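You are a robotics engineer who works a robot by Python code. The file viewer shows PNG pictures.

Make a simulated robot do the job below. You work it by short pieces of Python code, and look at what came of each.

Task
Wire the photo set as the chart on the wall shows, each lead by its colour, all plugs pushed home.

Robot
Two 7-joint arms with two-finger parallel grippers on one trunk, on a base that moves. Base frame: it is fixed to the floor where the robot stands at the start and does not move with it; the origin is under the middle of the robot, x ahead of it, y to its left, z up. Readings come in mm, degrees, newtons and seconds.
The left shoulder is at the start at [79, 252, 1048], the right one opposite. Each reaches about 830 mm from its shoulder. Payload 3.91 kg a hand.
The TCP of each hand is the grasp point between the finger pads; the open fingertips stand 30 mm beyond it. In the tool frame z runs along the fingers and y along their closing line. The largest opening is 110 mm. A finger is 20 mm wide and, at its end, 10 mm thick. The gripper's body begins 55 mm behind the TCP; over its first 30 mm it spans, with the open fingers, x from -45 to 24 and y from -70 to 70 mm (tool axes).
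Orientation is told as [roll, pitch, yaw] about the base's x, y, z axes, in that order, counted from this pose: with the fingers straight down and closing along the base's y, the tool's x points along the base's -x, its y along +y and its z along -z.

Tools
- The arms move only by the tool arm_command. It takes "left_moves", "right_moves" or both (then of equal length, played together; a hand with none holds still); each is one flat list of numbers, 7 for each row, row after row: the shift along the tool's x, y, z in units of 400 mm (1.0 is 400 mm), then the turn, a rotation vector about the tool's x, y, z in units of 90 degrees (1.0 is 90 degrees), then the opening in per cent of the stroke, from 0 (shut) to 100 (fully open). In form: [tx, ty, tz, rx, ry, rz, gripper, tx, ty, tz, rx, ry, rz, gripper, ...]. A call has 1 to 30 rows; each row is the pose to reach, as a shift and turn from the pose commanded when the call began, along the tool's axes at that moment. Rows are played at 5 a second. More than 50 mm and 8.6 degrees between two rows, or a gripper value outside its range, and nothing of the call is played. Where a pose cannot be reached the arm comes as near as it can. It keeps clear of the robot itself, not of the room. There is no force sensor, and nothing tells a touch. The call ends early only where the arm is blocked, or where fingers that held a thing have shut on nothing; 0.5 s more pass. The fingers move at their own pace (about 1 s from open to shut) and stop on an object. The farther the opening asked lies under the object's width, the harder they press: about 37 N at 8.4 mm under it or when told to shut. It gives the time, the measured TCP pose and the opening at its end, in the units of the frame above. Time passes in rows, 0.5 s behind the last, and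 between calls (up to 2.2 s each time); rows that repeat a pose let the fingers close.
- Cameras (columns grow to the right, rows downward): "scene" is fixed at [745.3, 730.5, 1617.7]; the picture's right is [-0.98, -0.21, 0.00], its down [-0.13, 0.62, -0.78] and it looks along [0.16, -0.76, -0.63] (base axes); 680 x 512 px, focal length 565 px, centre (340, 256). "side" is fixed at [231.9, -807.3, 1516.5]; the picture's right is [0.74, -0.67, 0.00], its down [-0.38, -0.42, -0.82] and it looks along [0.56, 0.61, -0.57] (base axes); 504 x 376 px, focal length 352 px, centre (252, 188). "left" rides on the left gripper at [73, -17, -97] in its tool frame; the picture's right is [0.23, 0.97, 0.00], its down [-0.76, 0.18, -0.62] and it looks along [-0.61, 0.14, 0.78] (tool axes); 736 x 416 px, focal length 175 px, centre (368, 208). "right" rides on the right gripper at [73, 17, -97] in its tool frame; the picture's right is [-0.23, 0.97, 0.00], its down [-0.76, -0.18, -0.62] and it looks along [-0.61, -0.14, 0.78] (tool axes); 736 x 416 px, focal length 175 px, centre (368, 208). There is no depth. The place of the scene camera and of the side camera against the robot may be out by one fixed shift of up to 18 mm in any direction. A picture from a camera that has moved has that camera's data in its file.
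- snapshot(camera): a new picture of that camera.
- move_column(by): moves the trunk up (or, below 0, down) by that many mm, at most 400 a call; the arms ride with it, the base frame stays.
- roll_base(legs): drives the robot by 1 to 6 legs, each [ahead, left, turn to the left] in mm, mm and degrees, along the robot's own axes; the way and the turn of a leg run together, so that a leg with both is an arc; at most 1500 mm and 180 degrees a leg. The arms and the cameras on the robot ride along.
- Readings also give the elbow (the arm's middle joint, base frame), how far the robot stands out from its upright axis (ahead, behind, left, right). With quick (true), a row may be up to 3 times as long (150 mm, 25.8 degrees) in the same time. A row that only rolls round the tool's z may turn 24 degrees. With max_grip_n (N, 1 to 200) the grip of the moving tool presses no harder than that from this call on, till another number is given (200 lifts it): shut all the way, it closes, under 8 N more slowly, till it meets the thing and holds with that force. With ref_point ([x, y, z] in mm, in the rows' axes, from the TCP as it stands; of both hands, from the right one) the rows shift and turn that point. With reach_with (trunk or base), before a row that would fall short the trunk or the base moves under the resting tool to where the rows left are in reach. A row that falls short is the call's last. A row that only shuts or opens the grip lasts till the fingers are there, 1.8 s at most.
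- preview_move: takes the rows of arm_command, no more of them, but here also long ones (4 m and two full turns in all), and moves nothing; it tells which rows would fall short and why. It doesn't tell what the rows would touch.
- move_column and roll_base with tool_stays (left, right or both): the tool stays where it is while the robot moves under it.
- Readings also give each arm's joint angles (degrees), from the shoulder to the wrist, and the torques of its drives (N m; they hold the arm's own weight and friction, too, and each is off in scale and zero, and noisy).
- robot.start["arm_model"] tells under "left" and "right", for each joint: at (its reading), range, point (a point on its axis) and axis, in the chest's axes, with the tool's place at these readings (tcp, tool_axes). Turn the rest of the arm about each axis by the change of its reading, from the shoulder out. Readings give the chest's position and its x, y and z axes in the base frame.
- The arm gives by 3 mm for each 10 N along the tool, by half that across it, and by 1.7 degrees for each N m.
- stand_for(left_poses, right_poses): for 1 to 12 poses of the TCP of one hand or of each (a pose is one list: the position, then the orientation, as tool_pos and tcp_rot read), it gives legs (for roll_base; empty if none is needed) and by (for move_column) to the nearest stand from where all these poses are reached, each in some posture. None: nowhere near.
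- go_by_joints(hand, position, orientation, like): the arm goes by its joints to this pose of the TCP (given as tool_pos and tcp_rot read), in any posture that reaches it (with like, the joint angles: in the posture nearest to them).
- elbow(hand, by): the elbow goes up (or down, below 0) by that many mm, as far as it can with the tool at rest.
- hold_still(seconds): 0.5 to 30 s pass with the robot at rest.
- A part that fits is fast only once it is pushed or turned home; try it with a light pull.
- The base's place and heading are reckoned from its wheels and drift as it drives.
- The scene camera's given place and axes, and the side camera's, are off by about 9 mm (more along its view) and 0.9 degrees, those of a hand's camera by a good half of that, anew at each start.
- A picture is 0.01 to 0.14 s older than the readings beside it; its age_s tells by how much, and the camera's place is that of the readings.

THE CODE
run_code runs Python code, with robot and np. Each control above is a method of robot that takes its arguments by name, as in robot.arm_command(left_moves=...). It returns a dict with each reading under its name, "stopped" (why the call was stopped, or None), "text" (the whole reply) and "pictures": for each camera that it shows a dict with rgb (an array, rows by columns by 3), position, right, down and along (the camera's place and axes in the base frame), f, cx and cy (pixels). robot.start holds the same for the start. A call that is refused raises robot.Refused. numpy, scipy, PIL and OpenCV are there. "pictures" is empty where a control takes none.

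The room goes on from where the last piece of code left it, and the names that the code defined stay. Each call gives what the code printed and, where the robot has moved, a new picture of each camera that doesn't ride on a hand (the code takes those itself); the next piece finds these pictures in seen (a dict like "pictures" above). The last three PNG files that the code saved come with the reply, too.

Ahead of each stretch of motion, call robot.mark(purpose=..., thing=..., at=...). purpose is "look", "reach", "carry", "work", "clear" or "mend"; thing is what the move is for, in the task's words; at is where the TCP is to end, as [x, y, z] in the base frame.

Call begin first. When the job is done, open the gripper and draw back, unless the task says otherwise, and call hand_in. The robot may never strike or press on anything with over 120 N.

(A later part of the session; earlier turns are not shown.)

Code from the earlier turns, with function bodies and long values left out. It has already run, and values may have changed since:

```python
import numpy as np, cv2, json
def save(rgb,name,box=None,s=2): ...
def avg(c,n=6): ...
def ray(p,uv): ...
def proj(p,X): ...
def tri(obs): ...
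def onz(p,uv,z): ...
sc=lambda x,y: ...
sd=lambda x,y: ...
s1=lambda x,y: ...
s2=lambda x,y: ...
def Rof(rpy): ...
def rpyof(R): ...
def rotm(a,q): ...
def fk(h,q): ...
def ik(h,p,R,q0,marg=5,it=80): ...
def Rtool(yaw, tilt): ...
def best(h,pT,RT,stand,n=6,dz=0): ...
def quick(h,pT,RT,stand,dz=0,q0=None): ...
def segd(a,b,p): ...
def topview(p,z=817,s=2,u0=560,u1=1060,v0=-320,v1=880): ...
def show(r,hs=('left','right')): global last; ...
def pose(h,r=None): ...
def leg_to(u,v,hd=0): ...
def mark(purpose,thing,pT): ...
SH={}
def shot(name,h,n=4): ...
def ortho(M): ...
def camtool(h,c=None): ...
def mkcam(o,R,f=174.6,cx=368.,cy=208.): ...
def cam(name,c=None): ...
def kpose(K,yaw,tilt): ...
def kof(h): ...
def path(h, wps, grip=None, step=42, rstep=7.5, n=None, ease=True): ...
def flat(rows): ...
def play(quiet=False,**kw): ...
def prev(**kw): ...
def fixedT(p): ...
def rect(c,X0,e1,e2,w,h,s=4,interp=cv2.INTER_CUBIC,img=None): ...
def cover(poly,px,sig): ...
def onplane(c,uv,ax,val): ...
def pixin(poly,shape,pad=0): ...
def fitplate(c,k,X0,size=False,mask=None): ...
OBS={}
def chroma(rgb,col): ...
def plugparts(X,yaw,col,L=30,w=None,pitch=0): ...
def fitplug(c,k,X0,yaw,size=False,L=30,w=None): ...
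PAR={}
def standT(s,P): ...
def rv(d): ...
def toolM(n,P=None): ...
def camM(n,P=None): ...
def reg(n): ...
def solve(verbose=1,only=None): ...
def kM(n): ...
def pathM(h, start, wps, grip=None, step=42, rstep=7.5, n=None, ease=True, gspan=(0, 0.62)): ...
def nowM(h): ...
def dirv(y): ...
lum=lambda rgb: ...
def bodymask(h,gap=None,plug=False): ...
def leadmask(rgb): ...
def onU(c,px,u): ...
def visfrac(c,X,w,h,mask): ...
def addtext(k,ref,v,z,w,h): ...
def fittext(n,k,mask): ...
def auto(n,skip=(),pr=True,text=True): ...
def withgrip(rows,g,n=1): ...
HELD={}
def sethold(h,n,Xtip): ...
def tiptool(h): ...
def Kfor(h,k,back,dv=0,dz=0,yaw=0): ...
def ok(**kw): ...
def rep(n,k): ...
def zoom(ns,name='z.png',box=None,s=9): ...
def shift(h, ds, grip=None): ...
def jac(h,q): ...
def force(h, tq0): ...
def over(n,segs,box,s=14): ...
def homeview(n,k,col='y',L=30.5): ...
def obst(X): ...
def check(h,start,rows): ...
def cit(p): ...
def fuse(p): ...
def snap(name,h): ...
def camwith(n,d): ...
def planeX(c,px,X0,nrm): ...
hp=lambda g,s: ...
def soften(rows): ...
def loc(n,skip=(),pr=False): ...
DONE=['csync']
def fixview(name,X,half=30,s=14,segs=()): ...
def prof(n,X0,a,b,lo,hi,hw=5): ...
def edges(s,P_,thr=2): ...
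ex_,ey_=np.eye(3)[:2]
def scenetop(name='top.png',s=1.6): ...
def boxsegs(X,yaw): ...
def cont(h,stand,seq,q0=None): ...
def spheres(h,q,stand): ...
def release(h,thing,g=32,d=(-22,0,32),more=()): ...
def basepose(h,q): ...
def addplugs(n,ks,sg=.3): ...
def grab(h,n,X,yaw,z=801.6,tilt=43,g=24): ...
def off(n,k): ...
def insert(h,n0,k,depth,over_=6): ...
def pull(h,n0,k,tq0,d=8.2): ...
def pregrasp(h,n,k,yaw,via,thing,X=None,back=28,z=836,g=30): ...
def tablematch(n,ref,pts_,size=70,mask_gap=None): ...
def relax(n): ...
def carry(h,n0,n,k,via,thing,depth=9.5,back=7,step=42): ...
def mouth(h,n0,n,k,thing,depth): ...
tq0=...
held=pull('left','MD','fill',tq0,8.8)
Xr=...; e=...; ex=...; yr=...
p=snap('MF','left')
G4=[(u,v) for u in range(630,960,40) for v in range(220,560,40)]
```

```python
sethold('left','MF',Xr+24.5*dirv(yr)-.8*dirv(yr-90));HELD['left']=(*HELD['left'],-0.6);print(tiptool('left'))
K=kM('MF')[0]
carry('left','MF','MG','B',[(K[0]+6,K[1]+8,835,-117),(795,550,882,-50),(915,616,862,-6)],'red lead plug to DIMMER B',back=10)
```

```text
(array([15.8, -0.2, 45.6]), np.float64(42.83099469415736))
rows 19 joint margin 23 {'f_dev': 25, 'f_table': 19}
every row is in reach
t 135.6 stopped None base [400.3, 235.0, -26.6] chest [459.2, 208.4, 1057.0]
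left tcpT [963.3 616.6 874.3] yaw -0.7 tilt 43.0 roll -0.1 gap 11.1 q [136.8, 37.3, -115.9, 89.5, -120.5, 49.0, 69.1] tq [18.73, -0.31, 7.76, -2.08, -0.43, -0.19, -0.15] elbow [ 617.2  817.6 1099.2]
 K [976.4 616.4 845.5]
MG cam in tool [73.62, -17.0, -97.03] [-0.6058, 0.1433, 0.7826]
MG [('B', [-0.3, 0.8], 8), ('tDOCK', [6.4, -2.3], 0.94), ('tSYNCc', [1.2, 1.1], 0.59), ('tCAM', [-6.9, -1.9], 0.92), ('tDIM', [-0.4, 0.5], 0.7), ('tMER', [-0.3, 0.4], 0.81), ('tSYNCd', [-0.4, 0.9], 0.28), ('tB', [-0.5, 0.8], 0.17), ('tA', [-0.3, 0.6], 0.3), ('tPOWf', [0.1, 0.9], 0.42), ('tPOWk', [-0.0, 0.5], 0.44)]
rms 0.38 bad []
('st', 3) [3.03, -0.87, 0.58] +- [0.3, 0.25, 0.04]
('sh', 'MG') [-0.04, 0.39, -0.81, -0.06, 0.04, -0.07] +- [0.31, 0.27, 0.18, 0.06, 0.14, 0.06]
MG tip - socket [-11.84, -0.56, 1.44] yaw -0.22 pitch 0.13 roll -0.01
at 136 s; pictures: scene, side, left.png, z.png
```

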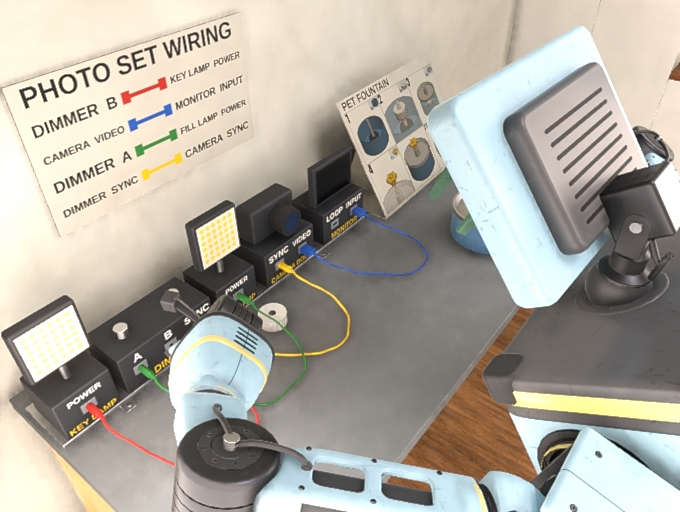

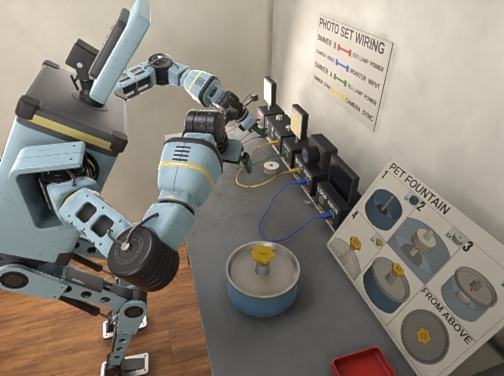

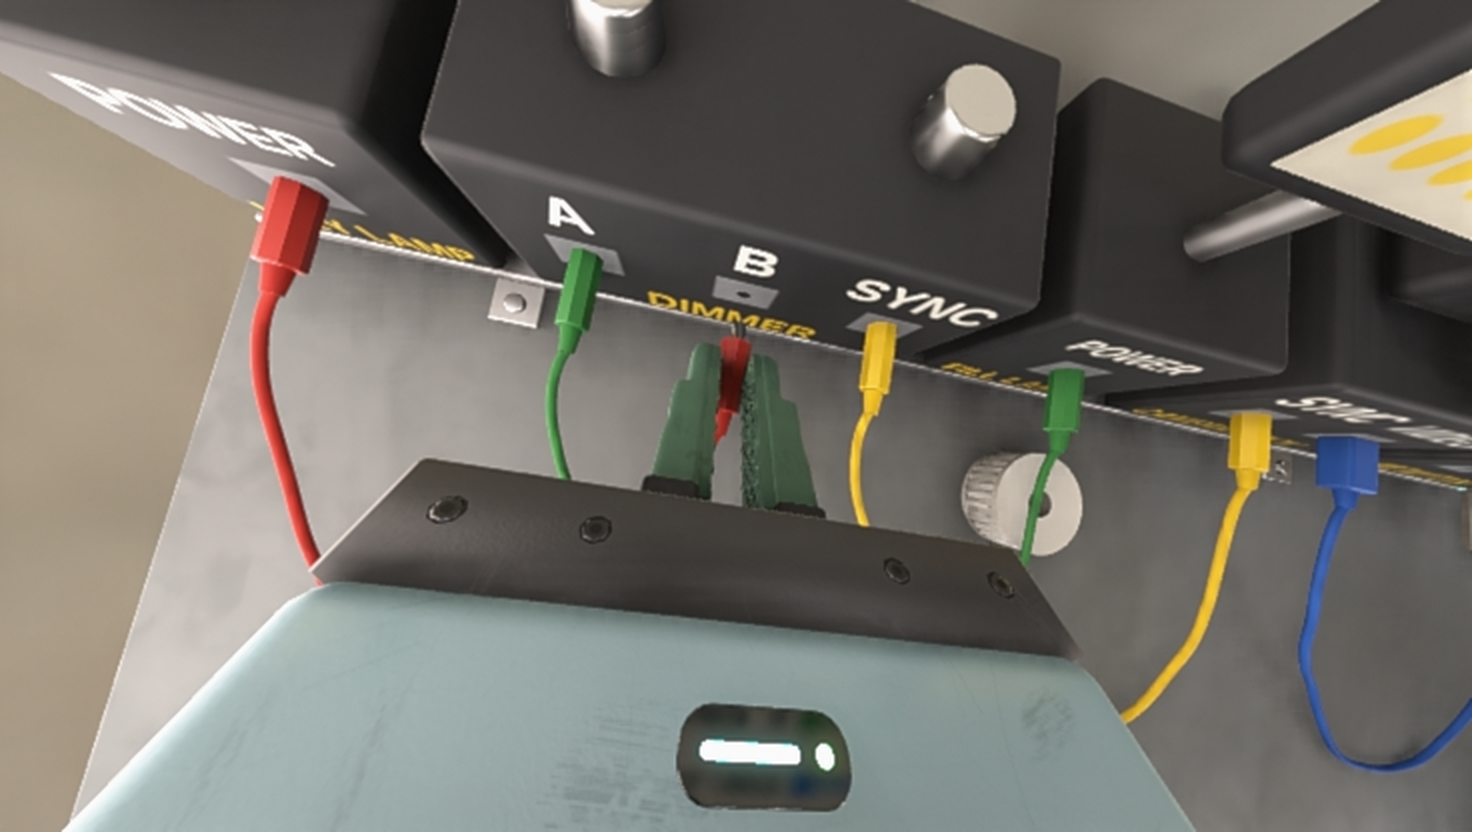

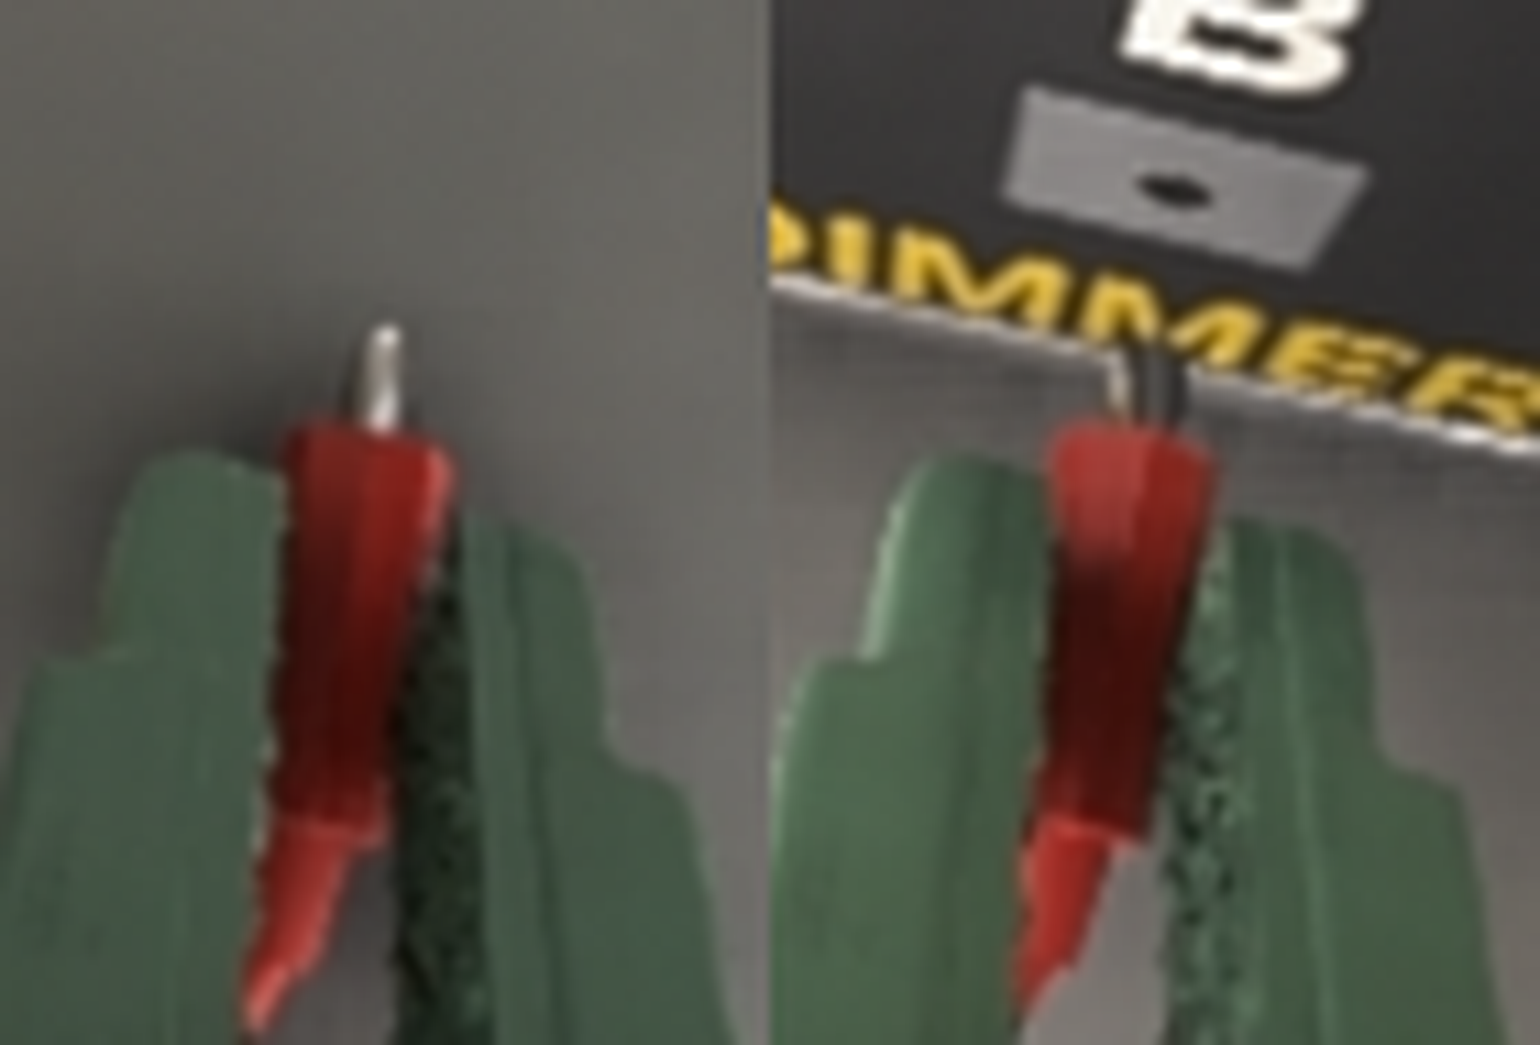

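```python
if mouth('left','MG','MH','B','red lead plug into DIMMER B',9.5): tq0=insert('left','MH','B',10,7)
```

```text
t 136.5 stopped None base [400.4, 235.0, -26.6] chest [457.7, 209.4, 1060.4]
left tcpT [973.8 616.5 874.4] yaw -0.3 tilt 42.7 roll 0.1 gap 11.1 q [136.2, 35.6, -116.6, 86.1, -118.7, 47.7, 67.9] tq [18.87, -0.79, 7.92, -2.71, -0.38, -0.2, -0.16] elbow [ 617.3  813.7 1104.5]
 K [986.8 616.3 845.6]
MH cam in tool [72.54, -17.07, -96.95] [-0.6077, 0.1409, 0.7815]
rms 0.38 bad []
('st', 3) [3.02, -0.81, 0.59] +- [0.29, 0.24, 0.04]
('sh', 'MH') [-0.31, 0.6, -0.5, 0.04, 0.01, -0.0] +- [0.29, 0.27, 0.18, 0.12, 0.15, 0.08]
MH tip - socket [-2.1, 0.08, 1.28] yaw 0.25 pitch -0.15 roll 0.10
t 137.3 stopped None base [400.3, 235.0, -26.5] chest [457.3, 209.8, 1060.2]
left tcpT [979.9 616.  872.8] yaw -0.1 tilt 42.6 roll 0.1 gap 11.2 q [135.7, 34.7, -116.3, 84.1, -117.7, 47.4, 66.7] tq [18.82, -1.18, 8.07, -3.34, -0.75, -0.7, -0.14] elbow [ 623.2  807.1 1097.3]
 K [992.9 615.9 843.9]
force [ 5.  -1.  -1.6] res [0.01, 0.12, -0.05, 0.13, -0.04, -0.06, 0.02]
MH1 cam in tool [73.9, -18.67, -97.31] [-0.6054, 0.1419, 0.7832]
rms 0.38 bad []
('st', 3) [2.98, -0.81, 0.59] +- [0.28, 0.23, 0.04]
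('sh', 'MH1') [-0.67, 0.06, -0.42, 0.05, 0.01, -0.04] +- [0.28, 0.26, 0.17, 0.12, 0.15, 0.08]
MH1 tip - socket [3.89, 0.01, 0.22] yaw 0.42 pitch -0.24 roll 0.10
t 138.3 stopped None base [400.2, 235.0, -26.5] chest [456.3, 209.2, 1059.9]
left tcpT [986.2 617.3 873.5] yaw -0.3 tilt 42.1 roll 0.1 gap 11.2 q [135.1, 33.7, -115.9, 81.5, -115.7, 47.0, 64.2] tq [20.34, -0.95, 8.81, -6.43, -1.84, -1.44, -0.15] elbow [ 626.1  802.3 1095.1]
 K [998.9 617.2 844.5]
force [16.9 -1.  -3. ] res [0.07, 0.04, -0.02, -0.02, 0.04, -0.03, 0.01]
MH2 cam in tool [71.58, -17.11, -96.3] [-0.608, 0.1414, 0.7813]
rms 0.37 bad []
('st', 3) [2.94, -0.84, 0.6] +- [0.28, 0.22, 0.04]
('sh', 'MH2') [-0.55, -0.41, -0.43, -0.01, 0.01, -0.0] +- [0.28, 0.25, 0.27, 0.14, 0.15, 0.1]
MH2 tip - socket [9.56, 0.02, -0.49] yaw 0.26 pitch -0.74 roll 0.16
at 138 s; pictures: scene, side, z.png
```

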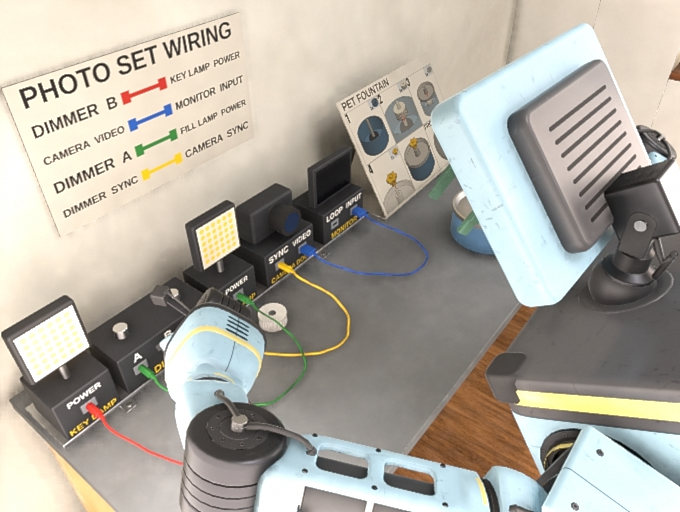

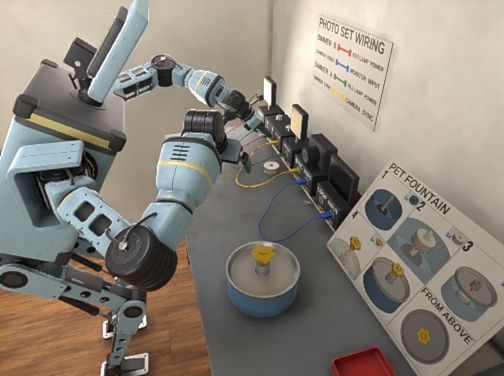

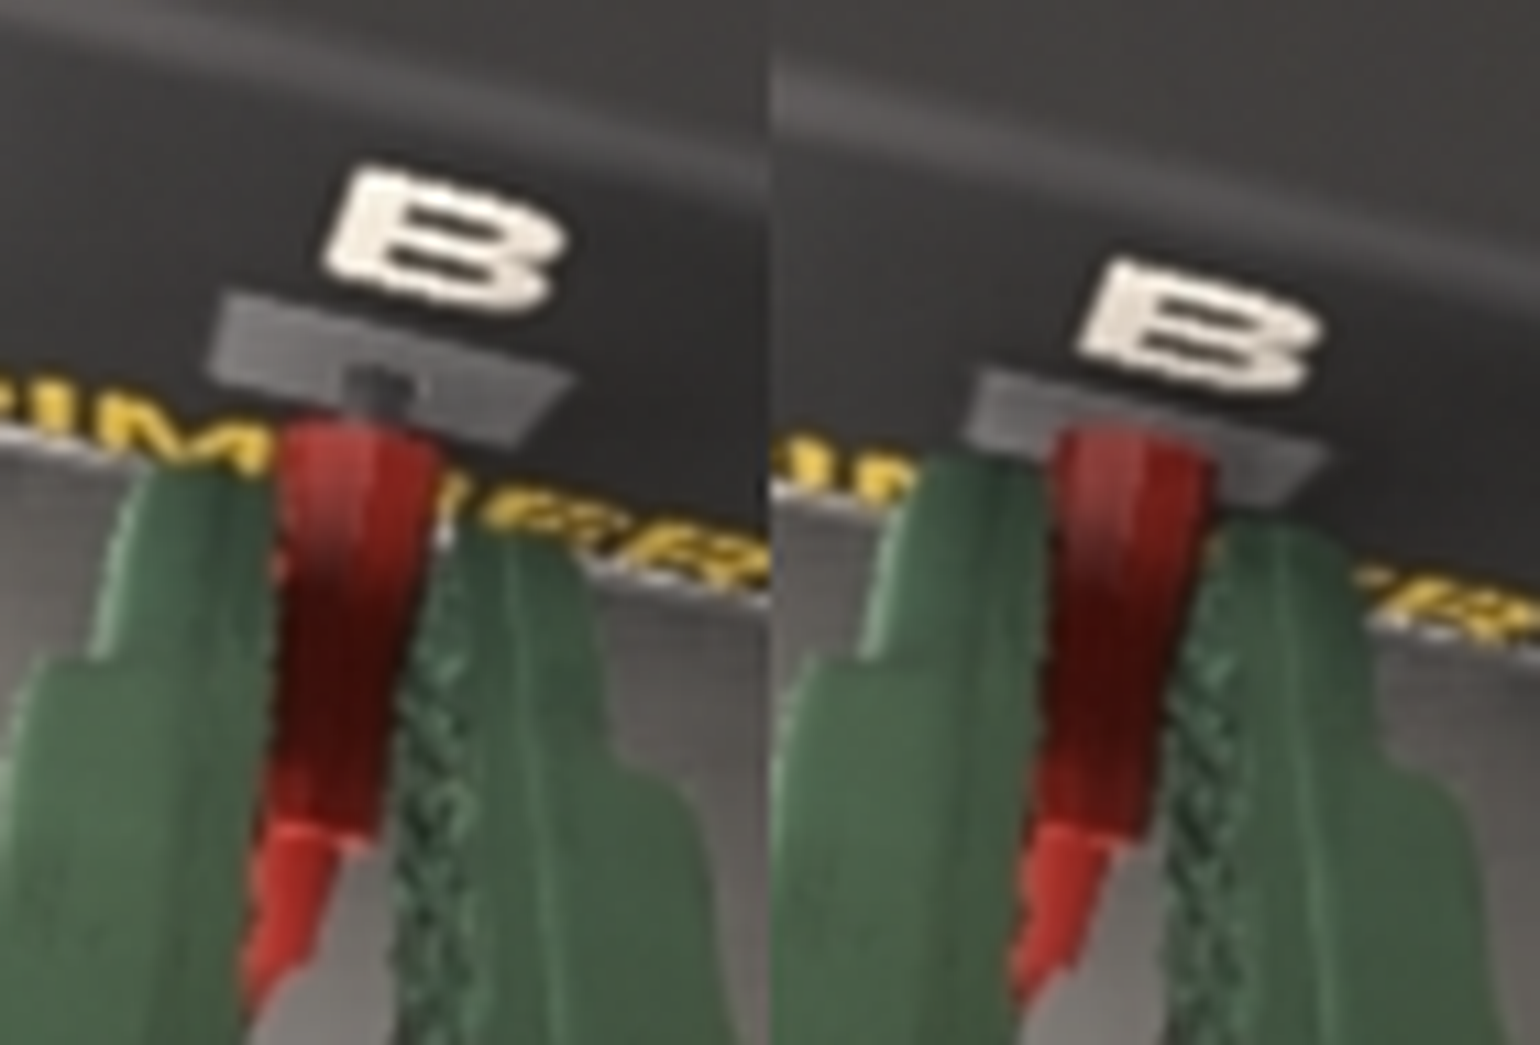

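```python
for n,k in(('MH2','B'),('MD2','fill'),('LJ','csync'),('RN2','key'),('MH2','A'),('MH2','dsync')):
    s,Pf=prof(n,PAR['lm',k]+[0,0,6],ex_,ey_,-35,4,2);print(n,k,[e for e in edges(s,Pf,6) if e[0]>-3 or e[0]<-27])
print([k for k in OBS if k[0]=='MH2'])
save(np.hstack([homeview('MH2','B','y',30),homeview('MD2','fill','y',30)]),'z.png',s=1)
```

```text
MH2 B [(-31.3, 14.8), (-30.1, -37.7), (-1.3, 11.3), (1.4, -40.8)]
MD2 fill [(-30.8, 19.0), (-29.5, -43.7), (-0.1, 23.9), (1.4, -45.2)]
LJ csync [(-30.7, 29.3), (-29.5, -64.8), (0.0, -18.8), (1.5, -40.6)]
RN2 key [(-30.6, 7.7), (-29.4, -28.2), (-0.2, 51.0), (1.1, -65.4), (2.3, 8.1)]
MH2 A [(-30.3, 21.8), (-29.1, -27.5), (-0.1, 51.6), (1.4, -75.7)]
MH2 dsync [(-30.3, 31.8), (-29.1, -15.0), (-1.4, 7.2), (1.2, -55.2)]
[('MH2', 'tB'), ('MH2', 'tA')]
at 138 s; pictures: z.png
```

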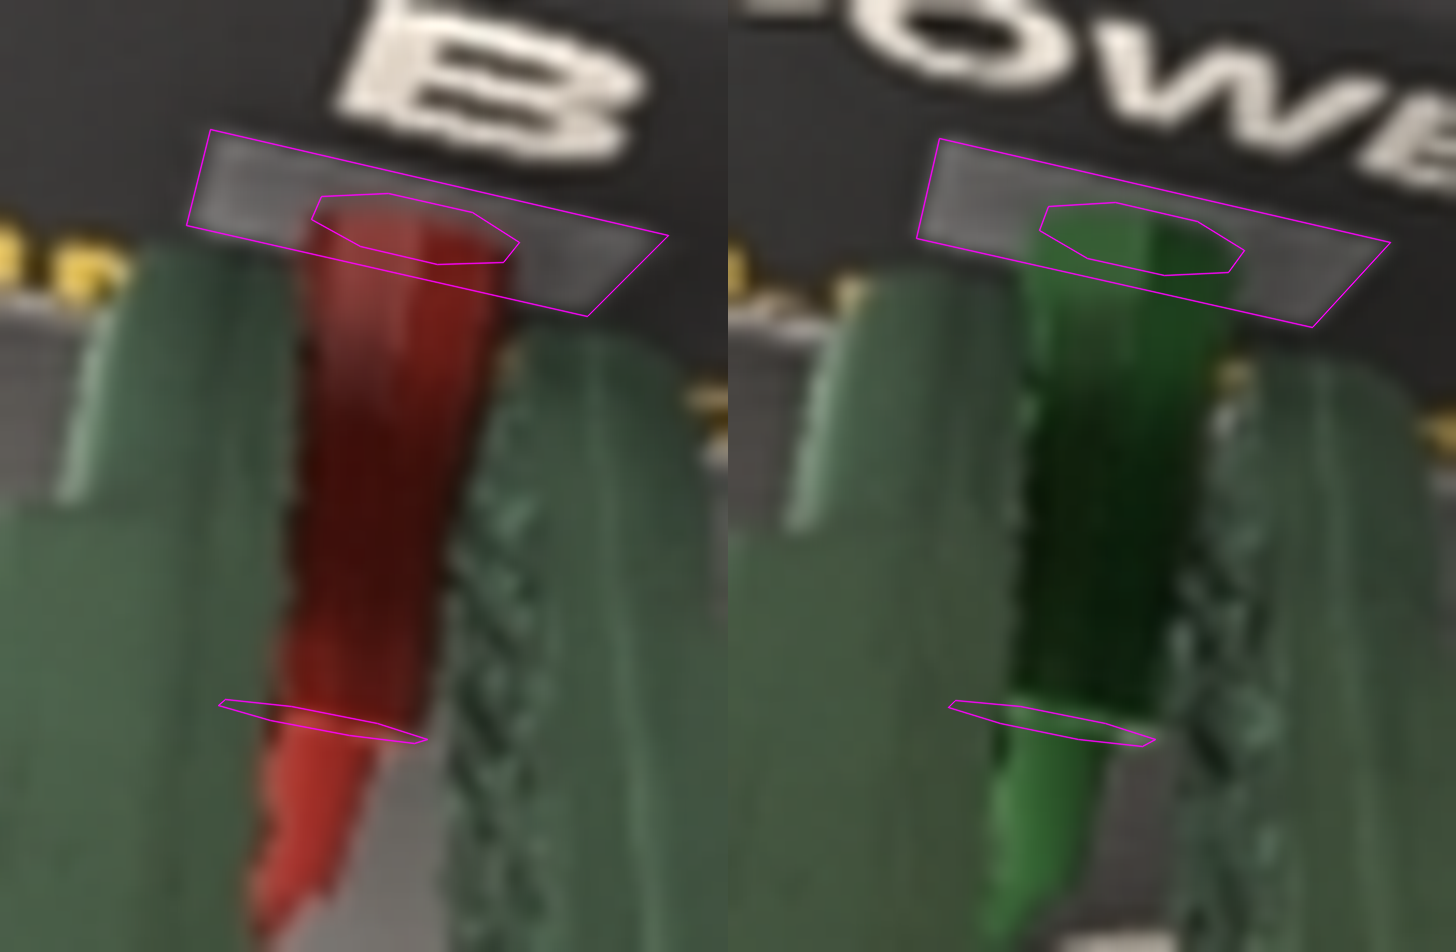

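```python
n=nowM('left'); print(n)
mark('work','red lead plug in DIMMER B',np.array(n[:3])+[4,0,.5])
r=play(left=shift('left',[(2,0,.3),(4,0,.5)]))
print(force('left',tq0))
snap('MI','left'); loc('MI',DONE+['B']); rep('MI','B')
print(edges(*prof('MI',PAR['lm','B']+[0,0,6],ex_,ey_,-35,4,2),6))
homeview('MI','B','y',30)
```

```text
(array([984.8, 617.3, 873.5]), array([[ 0.7,  0. ,  0.7],
       [ 0. , -1. ,  0. ],
       [ 0.7,  0. , -0.7]]))
Traceback (most recent call last):
  File "code78", line 3, in <module>
    mark('work','red lead plug in DIMMER B',np.array(n[:3])+[4,0,.5])
                                            ~~~~~~~~^^^^^^^
ValueError: setting an array element with a sequence. The requested array has an inhomogeneous shape after 2 dimensions. The detected shape was (2, 3) + inhomogeneous part.
at 138 s; pictures: none, as the robot has not moved
```

```python
n=nowM('left')
mark('work','red lead plug in DIMMER B',n[0]+[4,0,.5])
r=play(left=shift('left',[(2,0,.3),(4,0,.5)]))
print(force('left',tq0))
snap('MI','left'); loc('MI',DONE+['B']); rep('MI','B')
print(edges(*prof('MI',PAR['lm','B']+[0,0,6],ex_,ey_,-35,4,2),6))
homeview('MI','B','y',30)
```

```text
t 139.0 stopped None base [400.2, 235.1, -26.5] chest [454.3, 211.1, 1060.2]
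left tcpT [986.8 617.3 873.9] yaw -0.4 tilt 41.4 roll 0.1 gap 11.2 q [134.9, 33.2, -115.6, 80.4, -114.1, 47.3, 62.7] tq [22.02, -1.11, 9.74, -8.81, -2.93, -2.5, -0.19] elbow [ 629.3  800.1 1097.5]
 K [999.1 617.1 844.8]
force [28.  -1.8 -4. ] res [0.18, 0.1, -0.09, 0.04, 0.03, -0.08, -0.03]
[28.  -1.8 -4. ]
MI cam in tool [73.21, -16.45, -96.39] [-0.6064, 0.1397, 0.7828]
rms 0.38 bad []
('st', 3) [2.89, -0.85, 0.6] +- [0.28, 0.21, 0.04]
('sh', 'MI') [-1.08, -0.12, -0.78, -0.01, 0.01, -0.0] +- [0.27, 0.24, 0.28, 0.14, 0.15, 0.1]
MI tip - socket [9.75, -0.04, -0.43] yaw 0.24 pitch -1.44 roll 0.09
[(-31.0, 25.7), (-29.9, -43.5), (-27.4, -6.3), (-25.7, -8.5), (-8.5, 7.1), (-1.0, 15.3), (1.3, -44.0), (3.8, 126.9)]
at 139 s; pictures: scene, side
```

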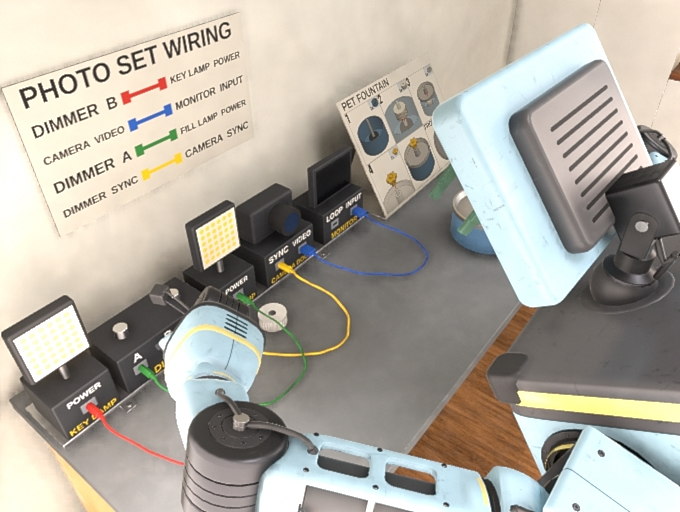

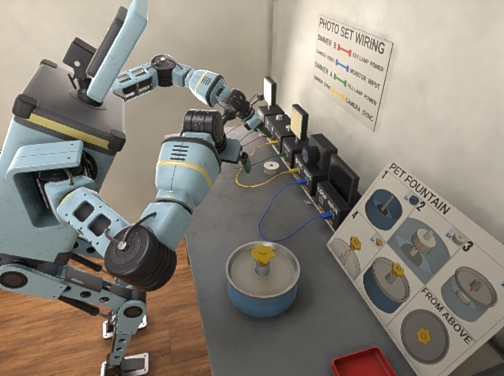

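```python
import inspect
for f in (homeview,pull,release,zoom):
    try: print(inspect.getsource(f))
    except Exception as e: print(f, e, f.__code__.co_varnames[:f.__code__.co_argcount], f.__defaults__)
im=homeview('MI','B','y',30)
print(type(im))
p=robot.snapshot(camera='left')['pictures']['left']
save(p['rgb'],'l.png',(200,60,560,330),4)
```

```text
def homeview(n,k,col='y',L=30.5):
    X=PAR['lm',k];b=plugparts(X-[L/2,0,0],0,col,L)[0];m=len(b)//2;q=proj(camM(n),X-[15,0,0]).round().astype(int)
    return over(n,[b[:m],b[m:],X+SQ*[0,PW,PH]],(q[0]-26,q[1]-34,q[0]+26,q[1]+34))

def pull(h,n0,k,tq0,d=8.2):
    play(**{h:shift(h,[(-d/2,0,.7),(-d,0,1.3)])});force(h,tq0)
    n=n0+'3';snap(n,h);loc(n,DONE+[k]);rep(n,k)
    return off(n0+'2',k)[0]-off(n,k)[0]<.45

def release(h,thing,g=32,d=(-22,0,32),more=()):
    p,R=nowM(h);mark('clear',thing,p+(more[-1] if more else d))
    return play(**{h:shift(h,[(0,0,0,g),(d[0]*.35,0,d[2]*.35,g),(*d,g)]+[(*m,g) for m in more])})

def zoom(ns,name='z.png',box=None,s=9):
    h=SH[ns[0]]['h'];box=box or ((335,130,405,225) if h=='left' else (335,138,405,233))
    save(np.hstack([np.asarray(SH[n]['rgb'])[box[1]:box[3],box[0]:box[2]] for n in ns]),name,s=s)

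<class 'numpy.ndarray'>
at 139 s; pictures: l.png
```

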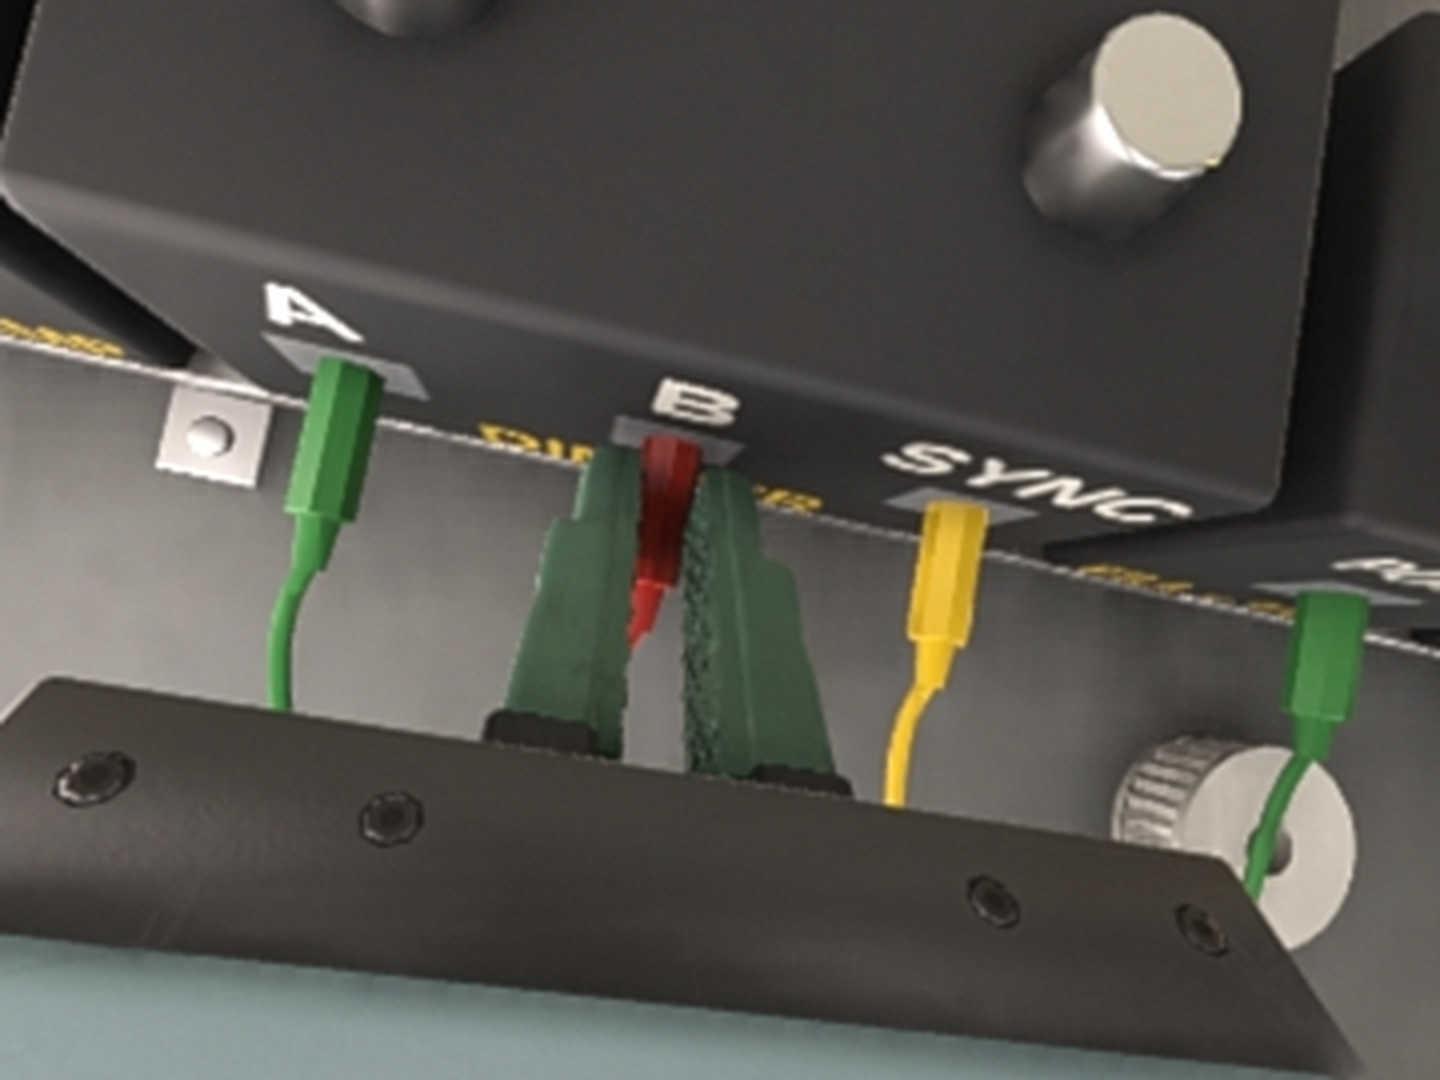

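```python
print(nowM('left'))
for n in SH:
    try:
        p,R=toolM(n)
        tip=p+R[:,2]*30
        if tip[0]>995: print(n,SH[n]['h'],p.round(1),'tilt',np.degrees(np.arctan2(R[0,2],-R[2,2])).round(1),'corner u',(tip[0]+10*abs(R[0,0])).round(1))
    except Exception as e: pass
for k in ['key','A','B','dsync','fill','csync','video','input']: print(k,PAR['lm',k].round(1))
save(homeview('MI','B','y',30),'hv.png')
zoom(['MH2','MI'],s=11)
```

```text
(array([985.3, 617.3, 873.9]), array([[ 0.8,  0. ,  0.7],
       [ 0. , -1. ,  0. ],
       [ 0.7,  0. , -0.8]]))
LH left [983.1 332.1 872.9] tilt 42.5 corner u 1010.8
LI left [982.3 331.6 872.6] tilt 42.8 corner u 1010.1
LJ left [982.3 332.4 872.5] tilt 42.9 corner u 1010.0
LQ left [980.1  75.  875.9] tilt 42.2 corner u 1007.6
LR left [980.8  74.8 876.1] tilt 41.5 corner u 1008.2
LS left [980.3  74.2 875. ] tilt 42.8 corner u 1008.0
LT left [979.5  75.6 875. ] tilt 43.2 corner u 1007.3
LX left [976.6 261.6 875. ] tilt 42.8 corner u 1004.3
LY left [983.6 260.7 875.6] tilt 42.5 corner u 1011.3
LZ left [983.  260.9 874.7] tilt 43.3 corner u 1010.9
RF1 right [974.7 551.4 873.5] tilt 43.0 corner u 1002.5
RF2 right [984.9 551.6 873.7] tilt 42.6 corner u 1012.5
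RF3 right [984.5 551.6 873.2] tilt 43.3 corner u 1012.4
RJ1 right [976.5 682.  875.7] tilt 42.0 corner u 1004.1
RJ2 right [984.  682.2 875.5] tilt 42.0 corner u 1011.5
RJ3 right [983.5 681.9 874.8] tilt 42.9 corner u 1011.3
RN1 right [976.6 782.5 873.1] tilt 43.2 corner u 1004.4
RN2 right [983.9 782.6 873.6] tilt 42.8 corner u 1011.6
RN3 right [983.6 782.4 872.9] tilt 43.6 corner u 1011.5
MD2 left [982.2 451.4 874.4] tilt 42.6 corner u 1009.8
MD3 left [981.6 451.6 873.7] tilt 43.6 corner u 1009.5
MH1 left [978.2 616.6 872.8] tilt 42.6 corner u 1005.8
MH2 left [984.1 616.7 872.5] tilt 42.1 corner u 1011.6
MI left [984.5 616.7 873. ] tilt 41.4 corner u 1011.9
key [1016.8  782.3  849.7]
A [1016.8  682.1  849.7]
B [1016.8  617.1  849.7]
dsync [1016.8  552.   849.7]
fill [1016.8  451.9  849.7]
csync [1016.8  332.7  849.7]
video [1016.8  260.6  849.7]
input [1016.8   75.4  849.7]
at 139 s; pictures: hv.png, z.png
```

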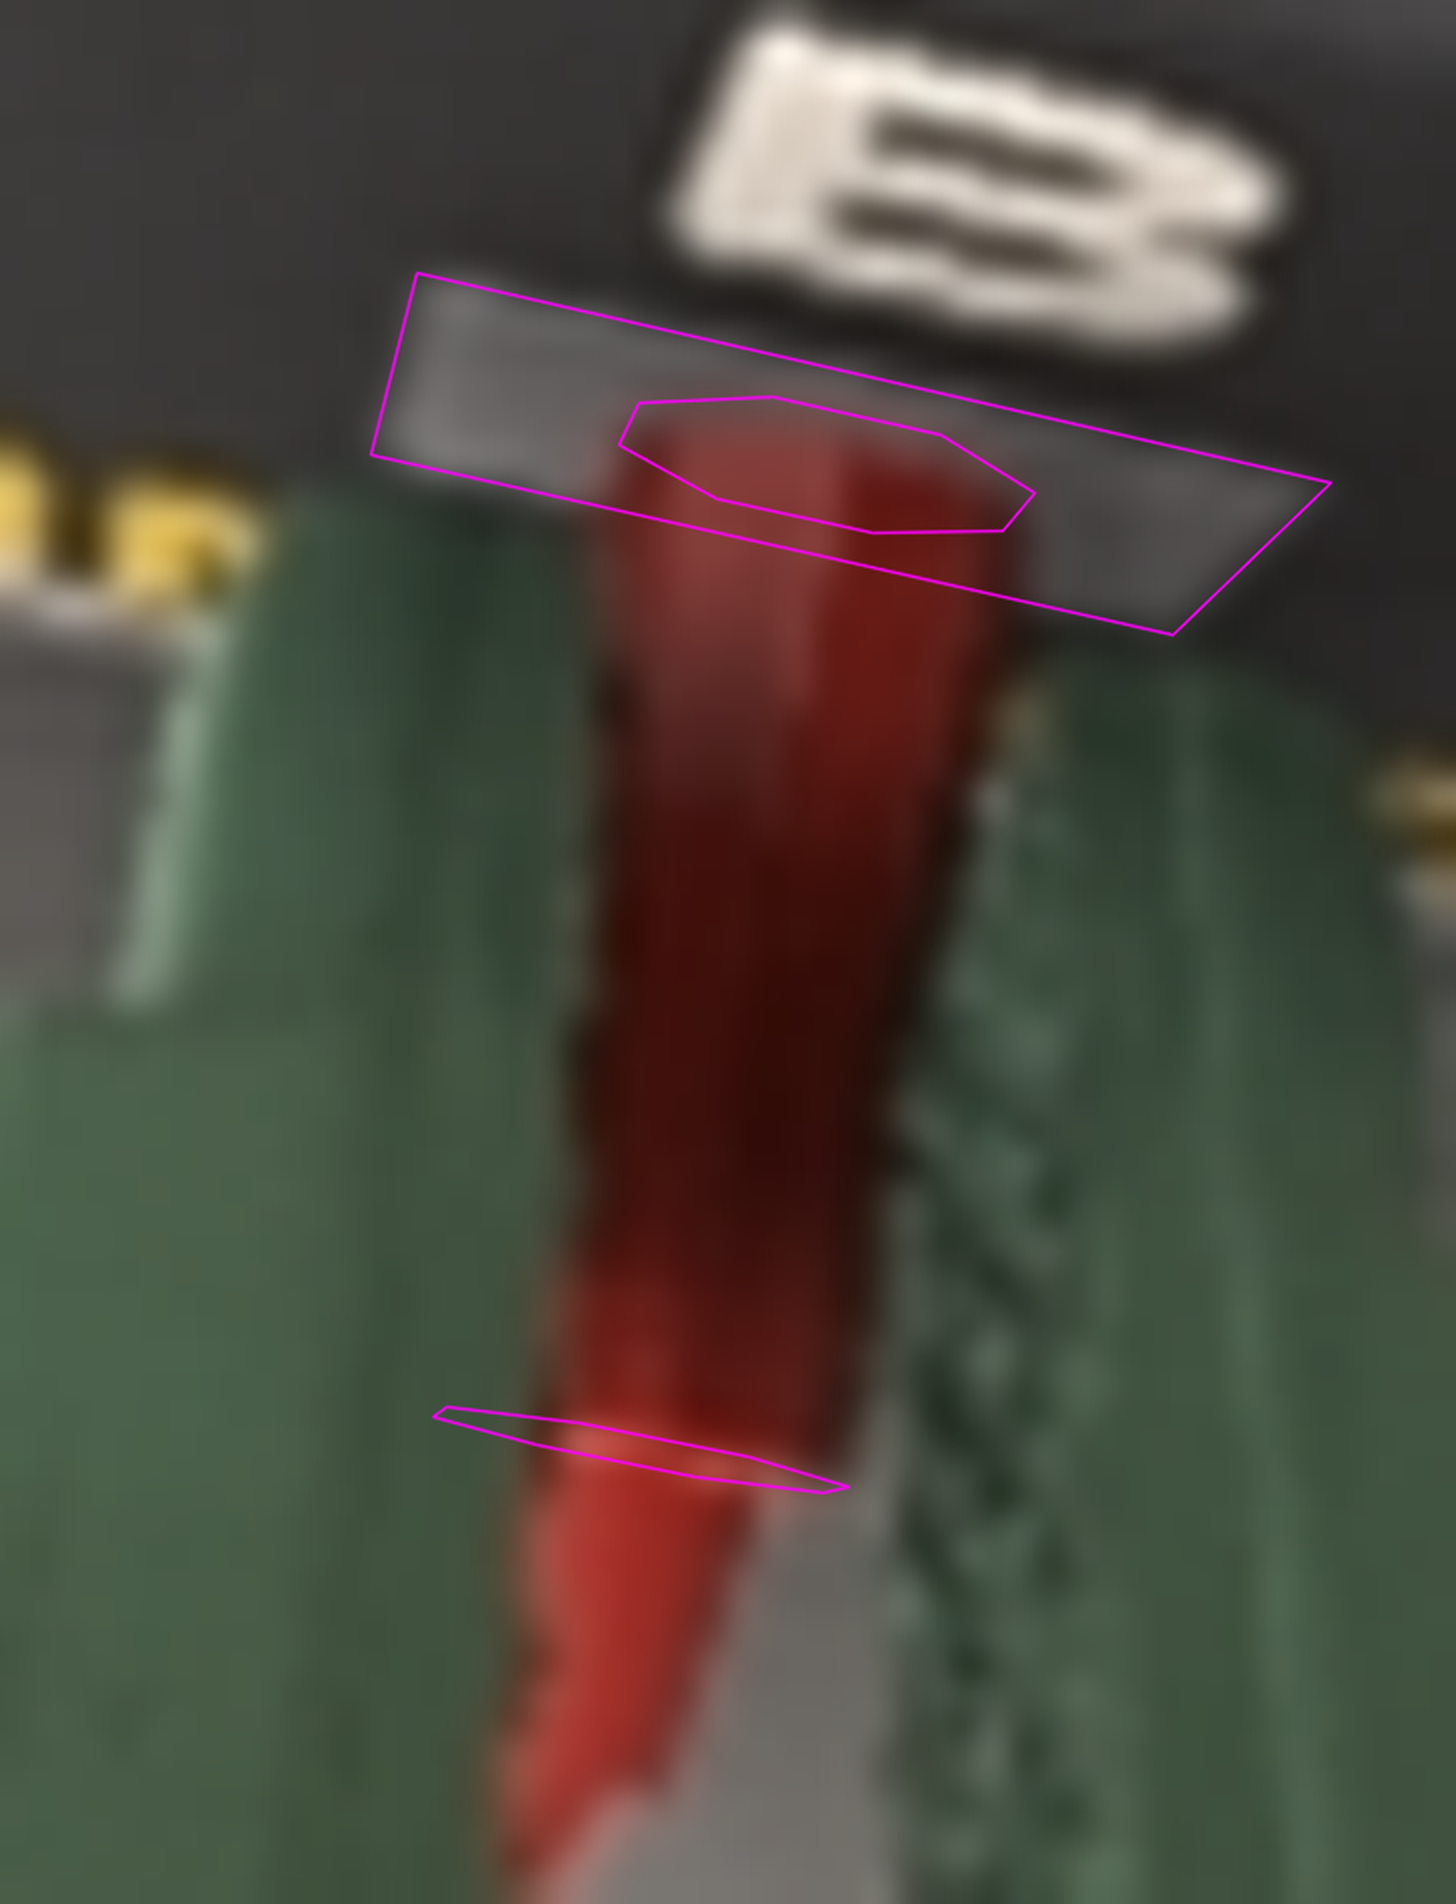

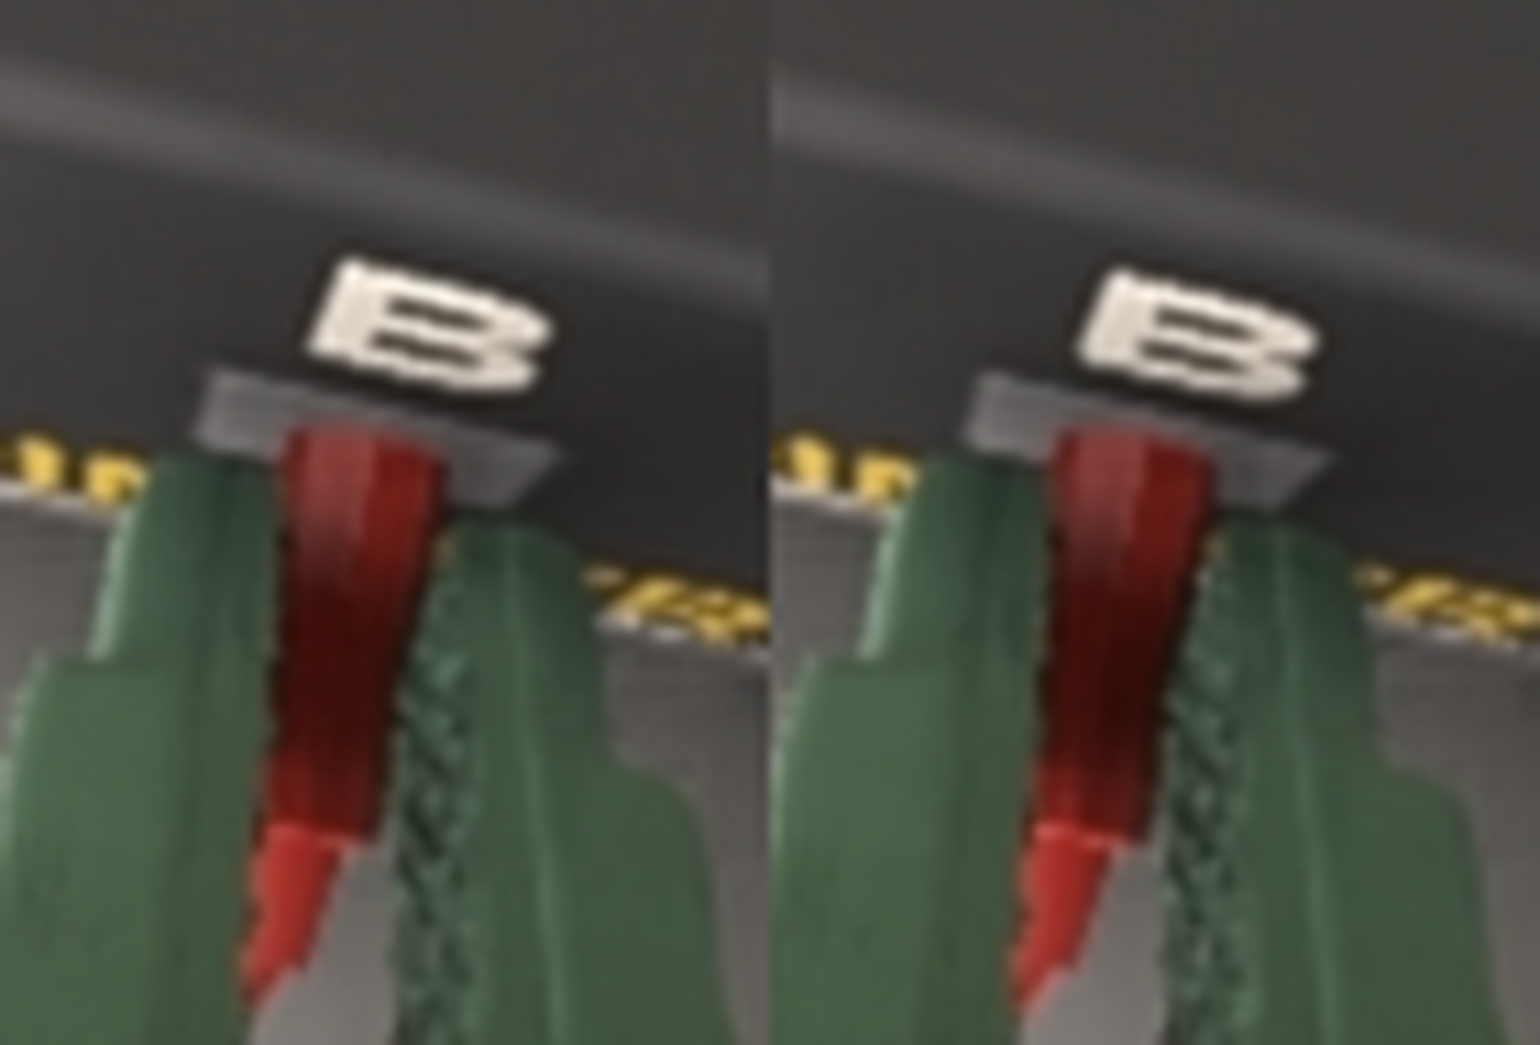

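```python
mark('work','red lead plug in DIMMER B',nowM('left')[0]+[-1,0,0])
res=pull('left','MH','B',tq0,13.0); print(res)
print(edges(*prof('MH3',PAR['lm','B']+[0,0,6],ex_,ey_,-35,4,2),6))
zoom(['MI','MH3'],s=11)
```

```text
t 139.9 stopped None base [400.5, 234.9, -26.6] chest [457.0, 208.1, 1059.7]
left tcpT [986.1 617.4 873.1] yaw -0.5 tilt 42.9 roll 0.2 gap 11.2 q [135.0, 34.4, -115.6, 82.8, -117.6, 47.0, 65.6] tq [17.58, 0.3, 7.08, -1.57, -0.19, -0.14, -0.07] elbow [ 623.5  803.7 1096.3]
 K [999.2 617.2 844.3]
force [-3.   0.8 -0.6] res [-0.29, 0.69, -0.07, 0.56, -0.15, -0.33, 0.09]
MH3 cam in tool [72.81, -17.82, -96.24] [-0.6064, 0.1416, 0.7825]
rms 0.39 bad []
('st', 3) [2.86, -0.9, 0.61] +- [0.27, 0.21, 0.04]
('sh', 'MH3') [-0.84, -0.66, -0.65, -0.03, 0.01, 0.04] +- [0.26, 0.23, 0.27, 0.14, 0.15, 0.1]
MH3 tip - socket [9.81, 0.0, -0.15] yaw 0.14 pitch 0.07 roll 0.25
True
[(-31.2, 29.5), (-30.1, -50.5), (-25.8, -6.5), (-12.5, 7.1), (-8.7, 8.2), (-1.1, 11.8), (1.4, -41.8)]
at 140 s; pictures: scene, side, z.png
```

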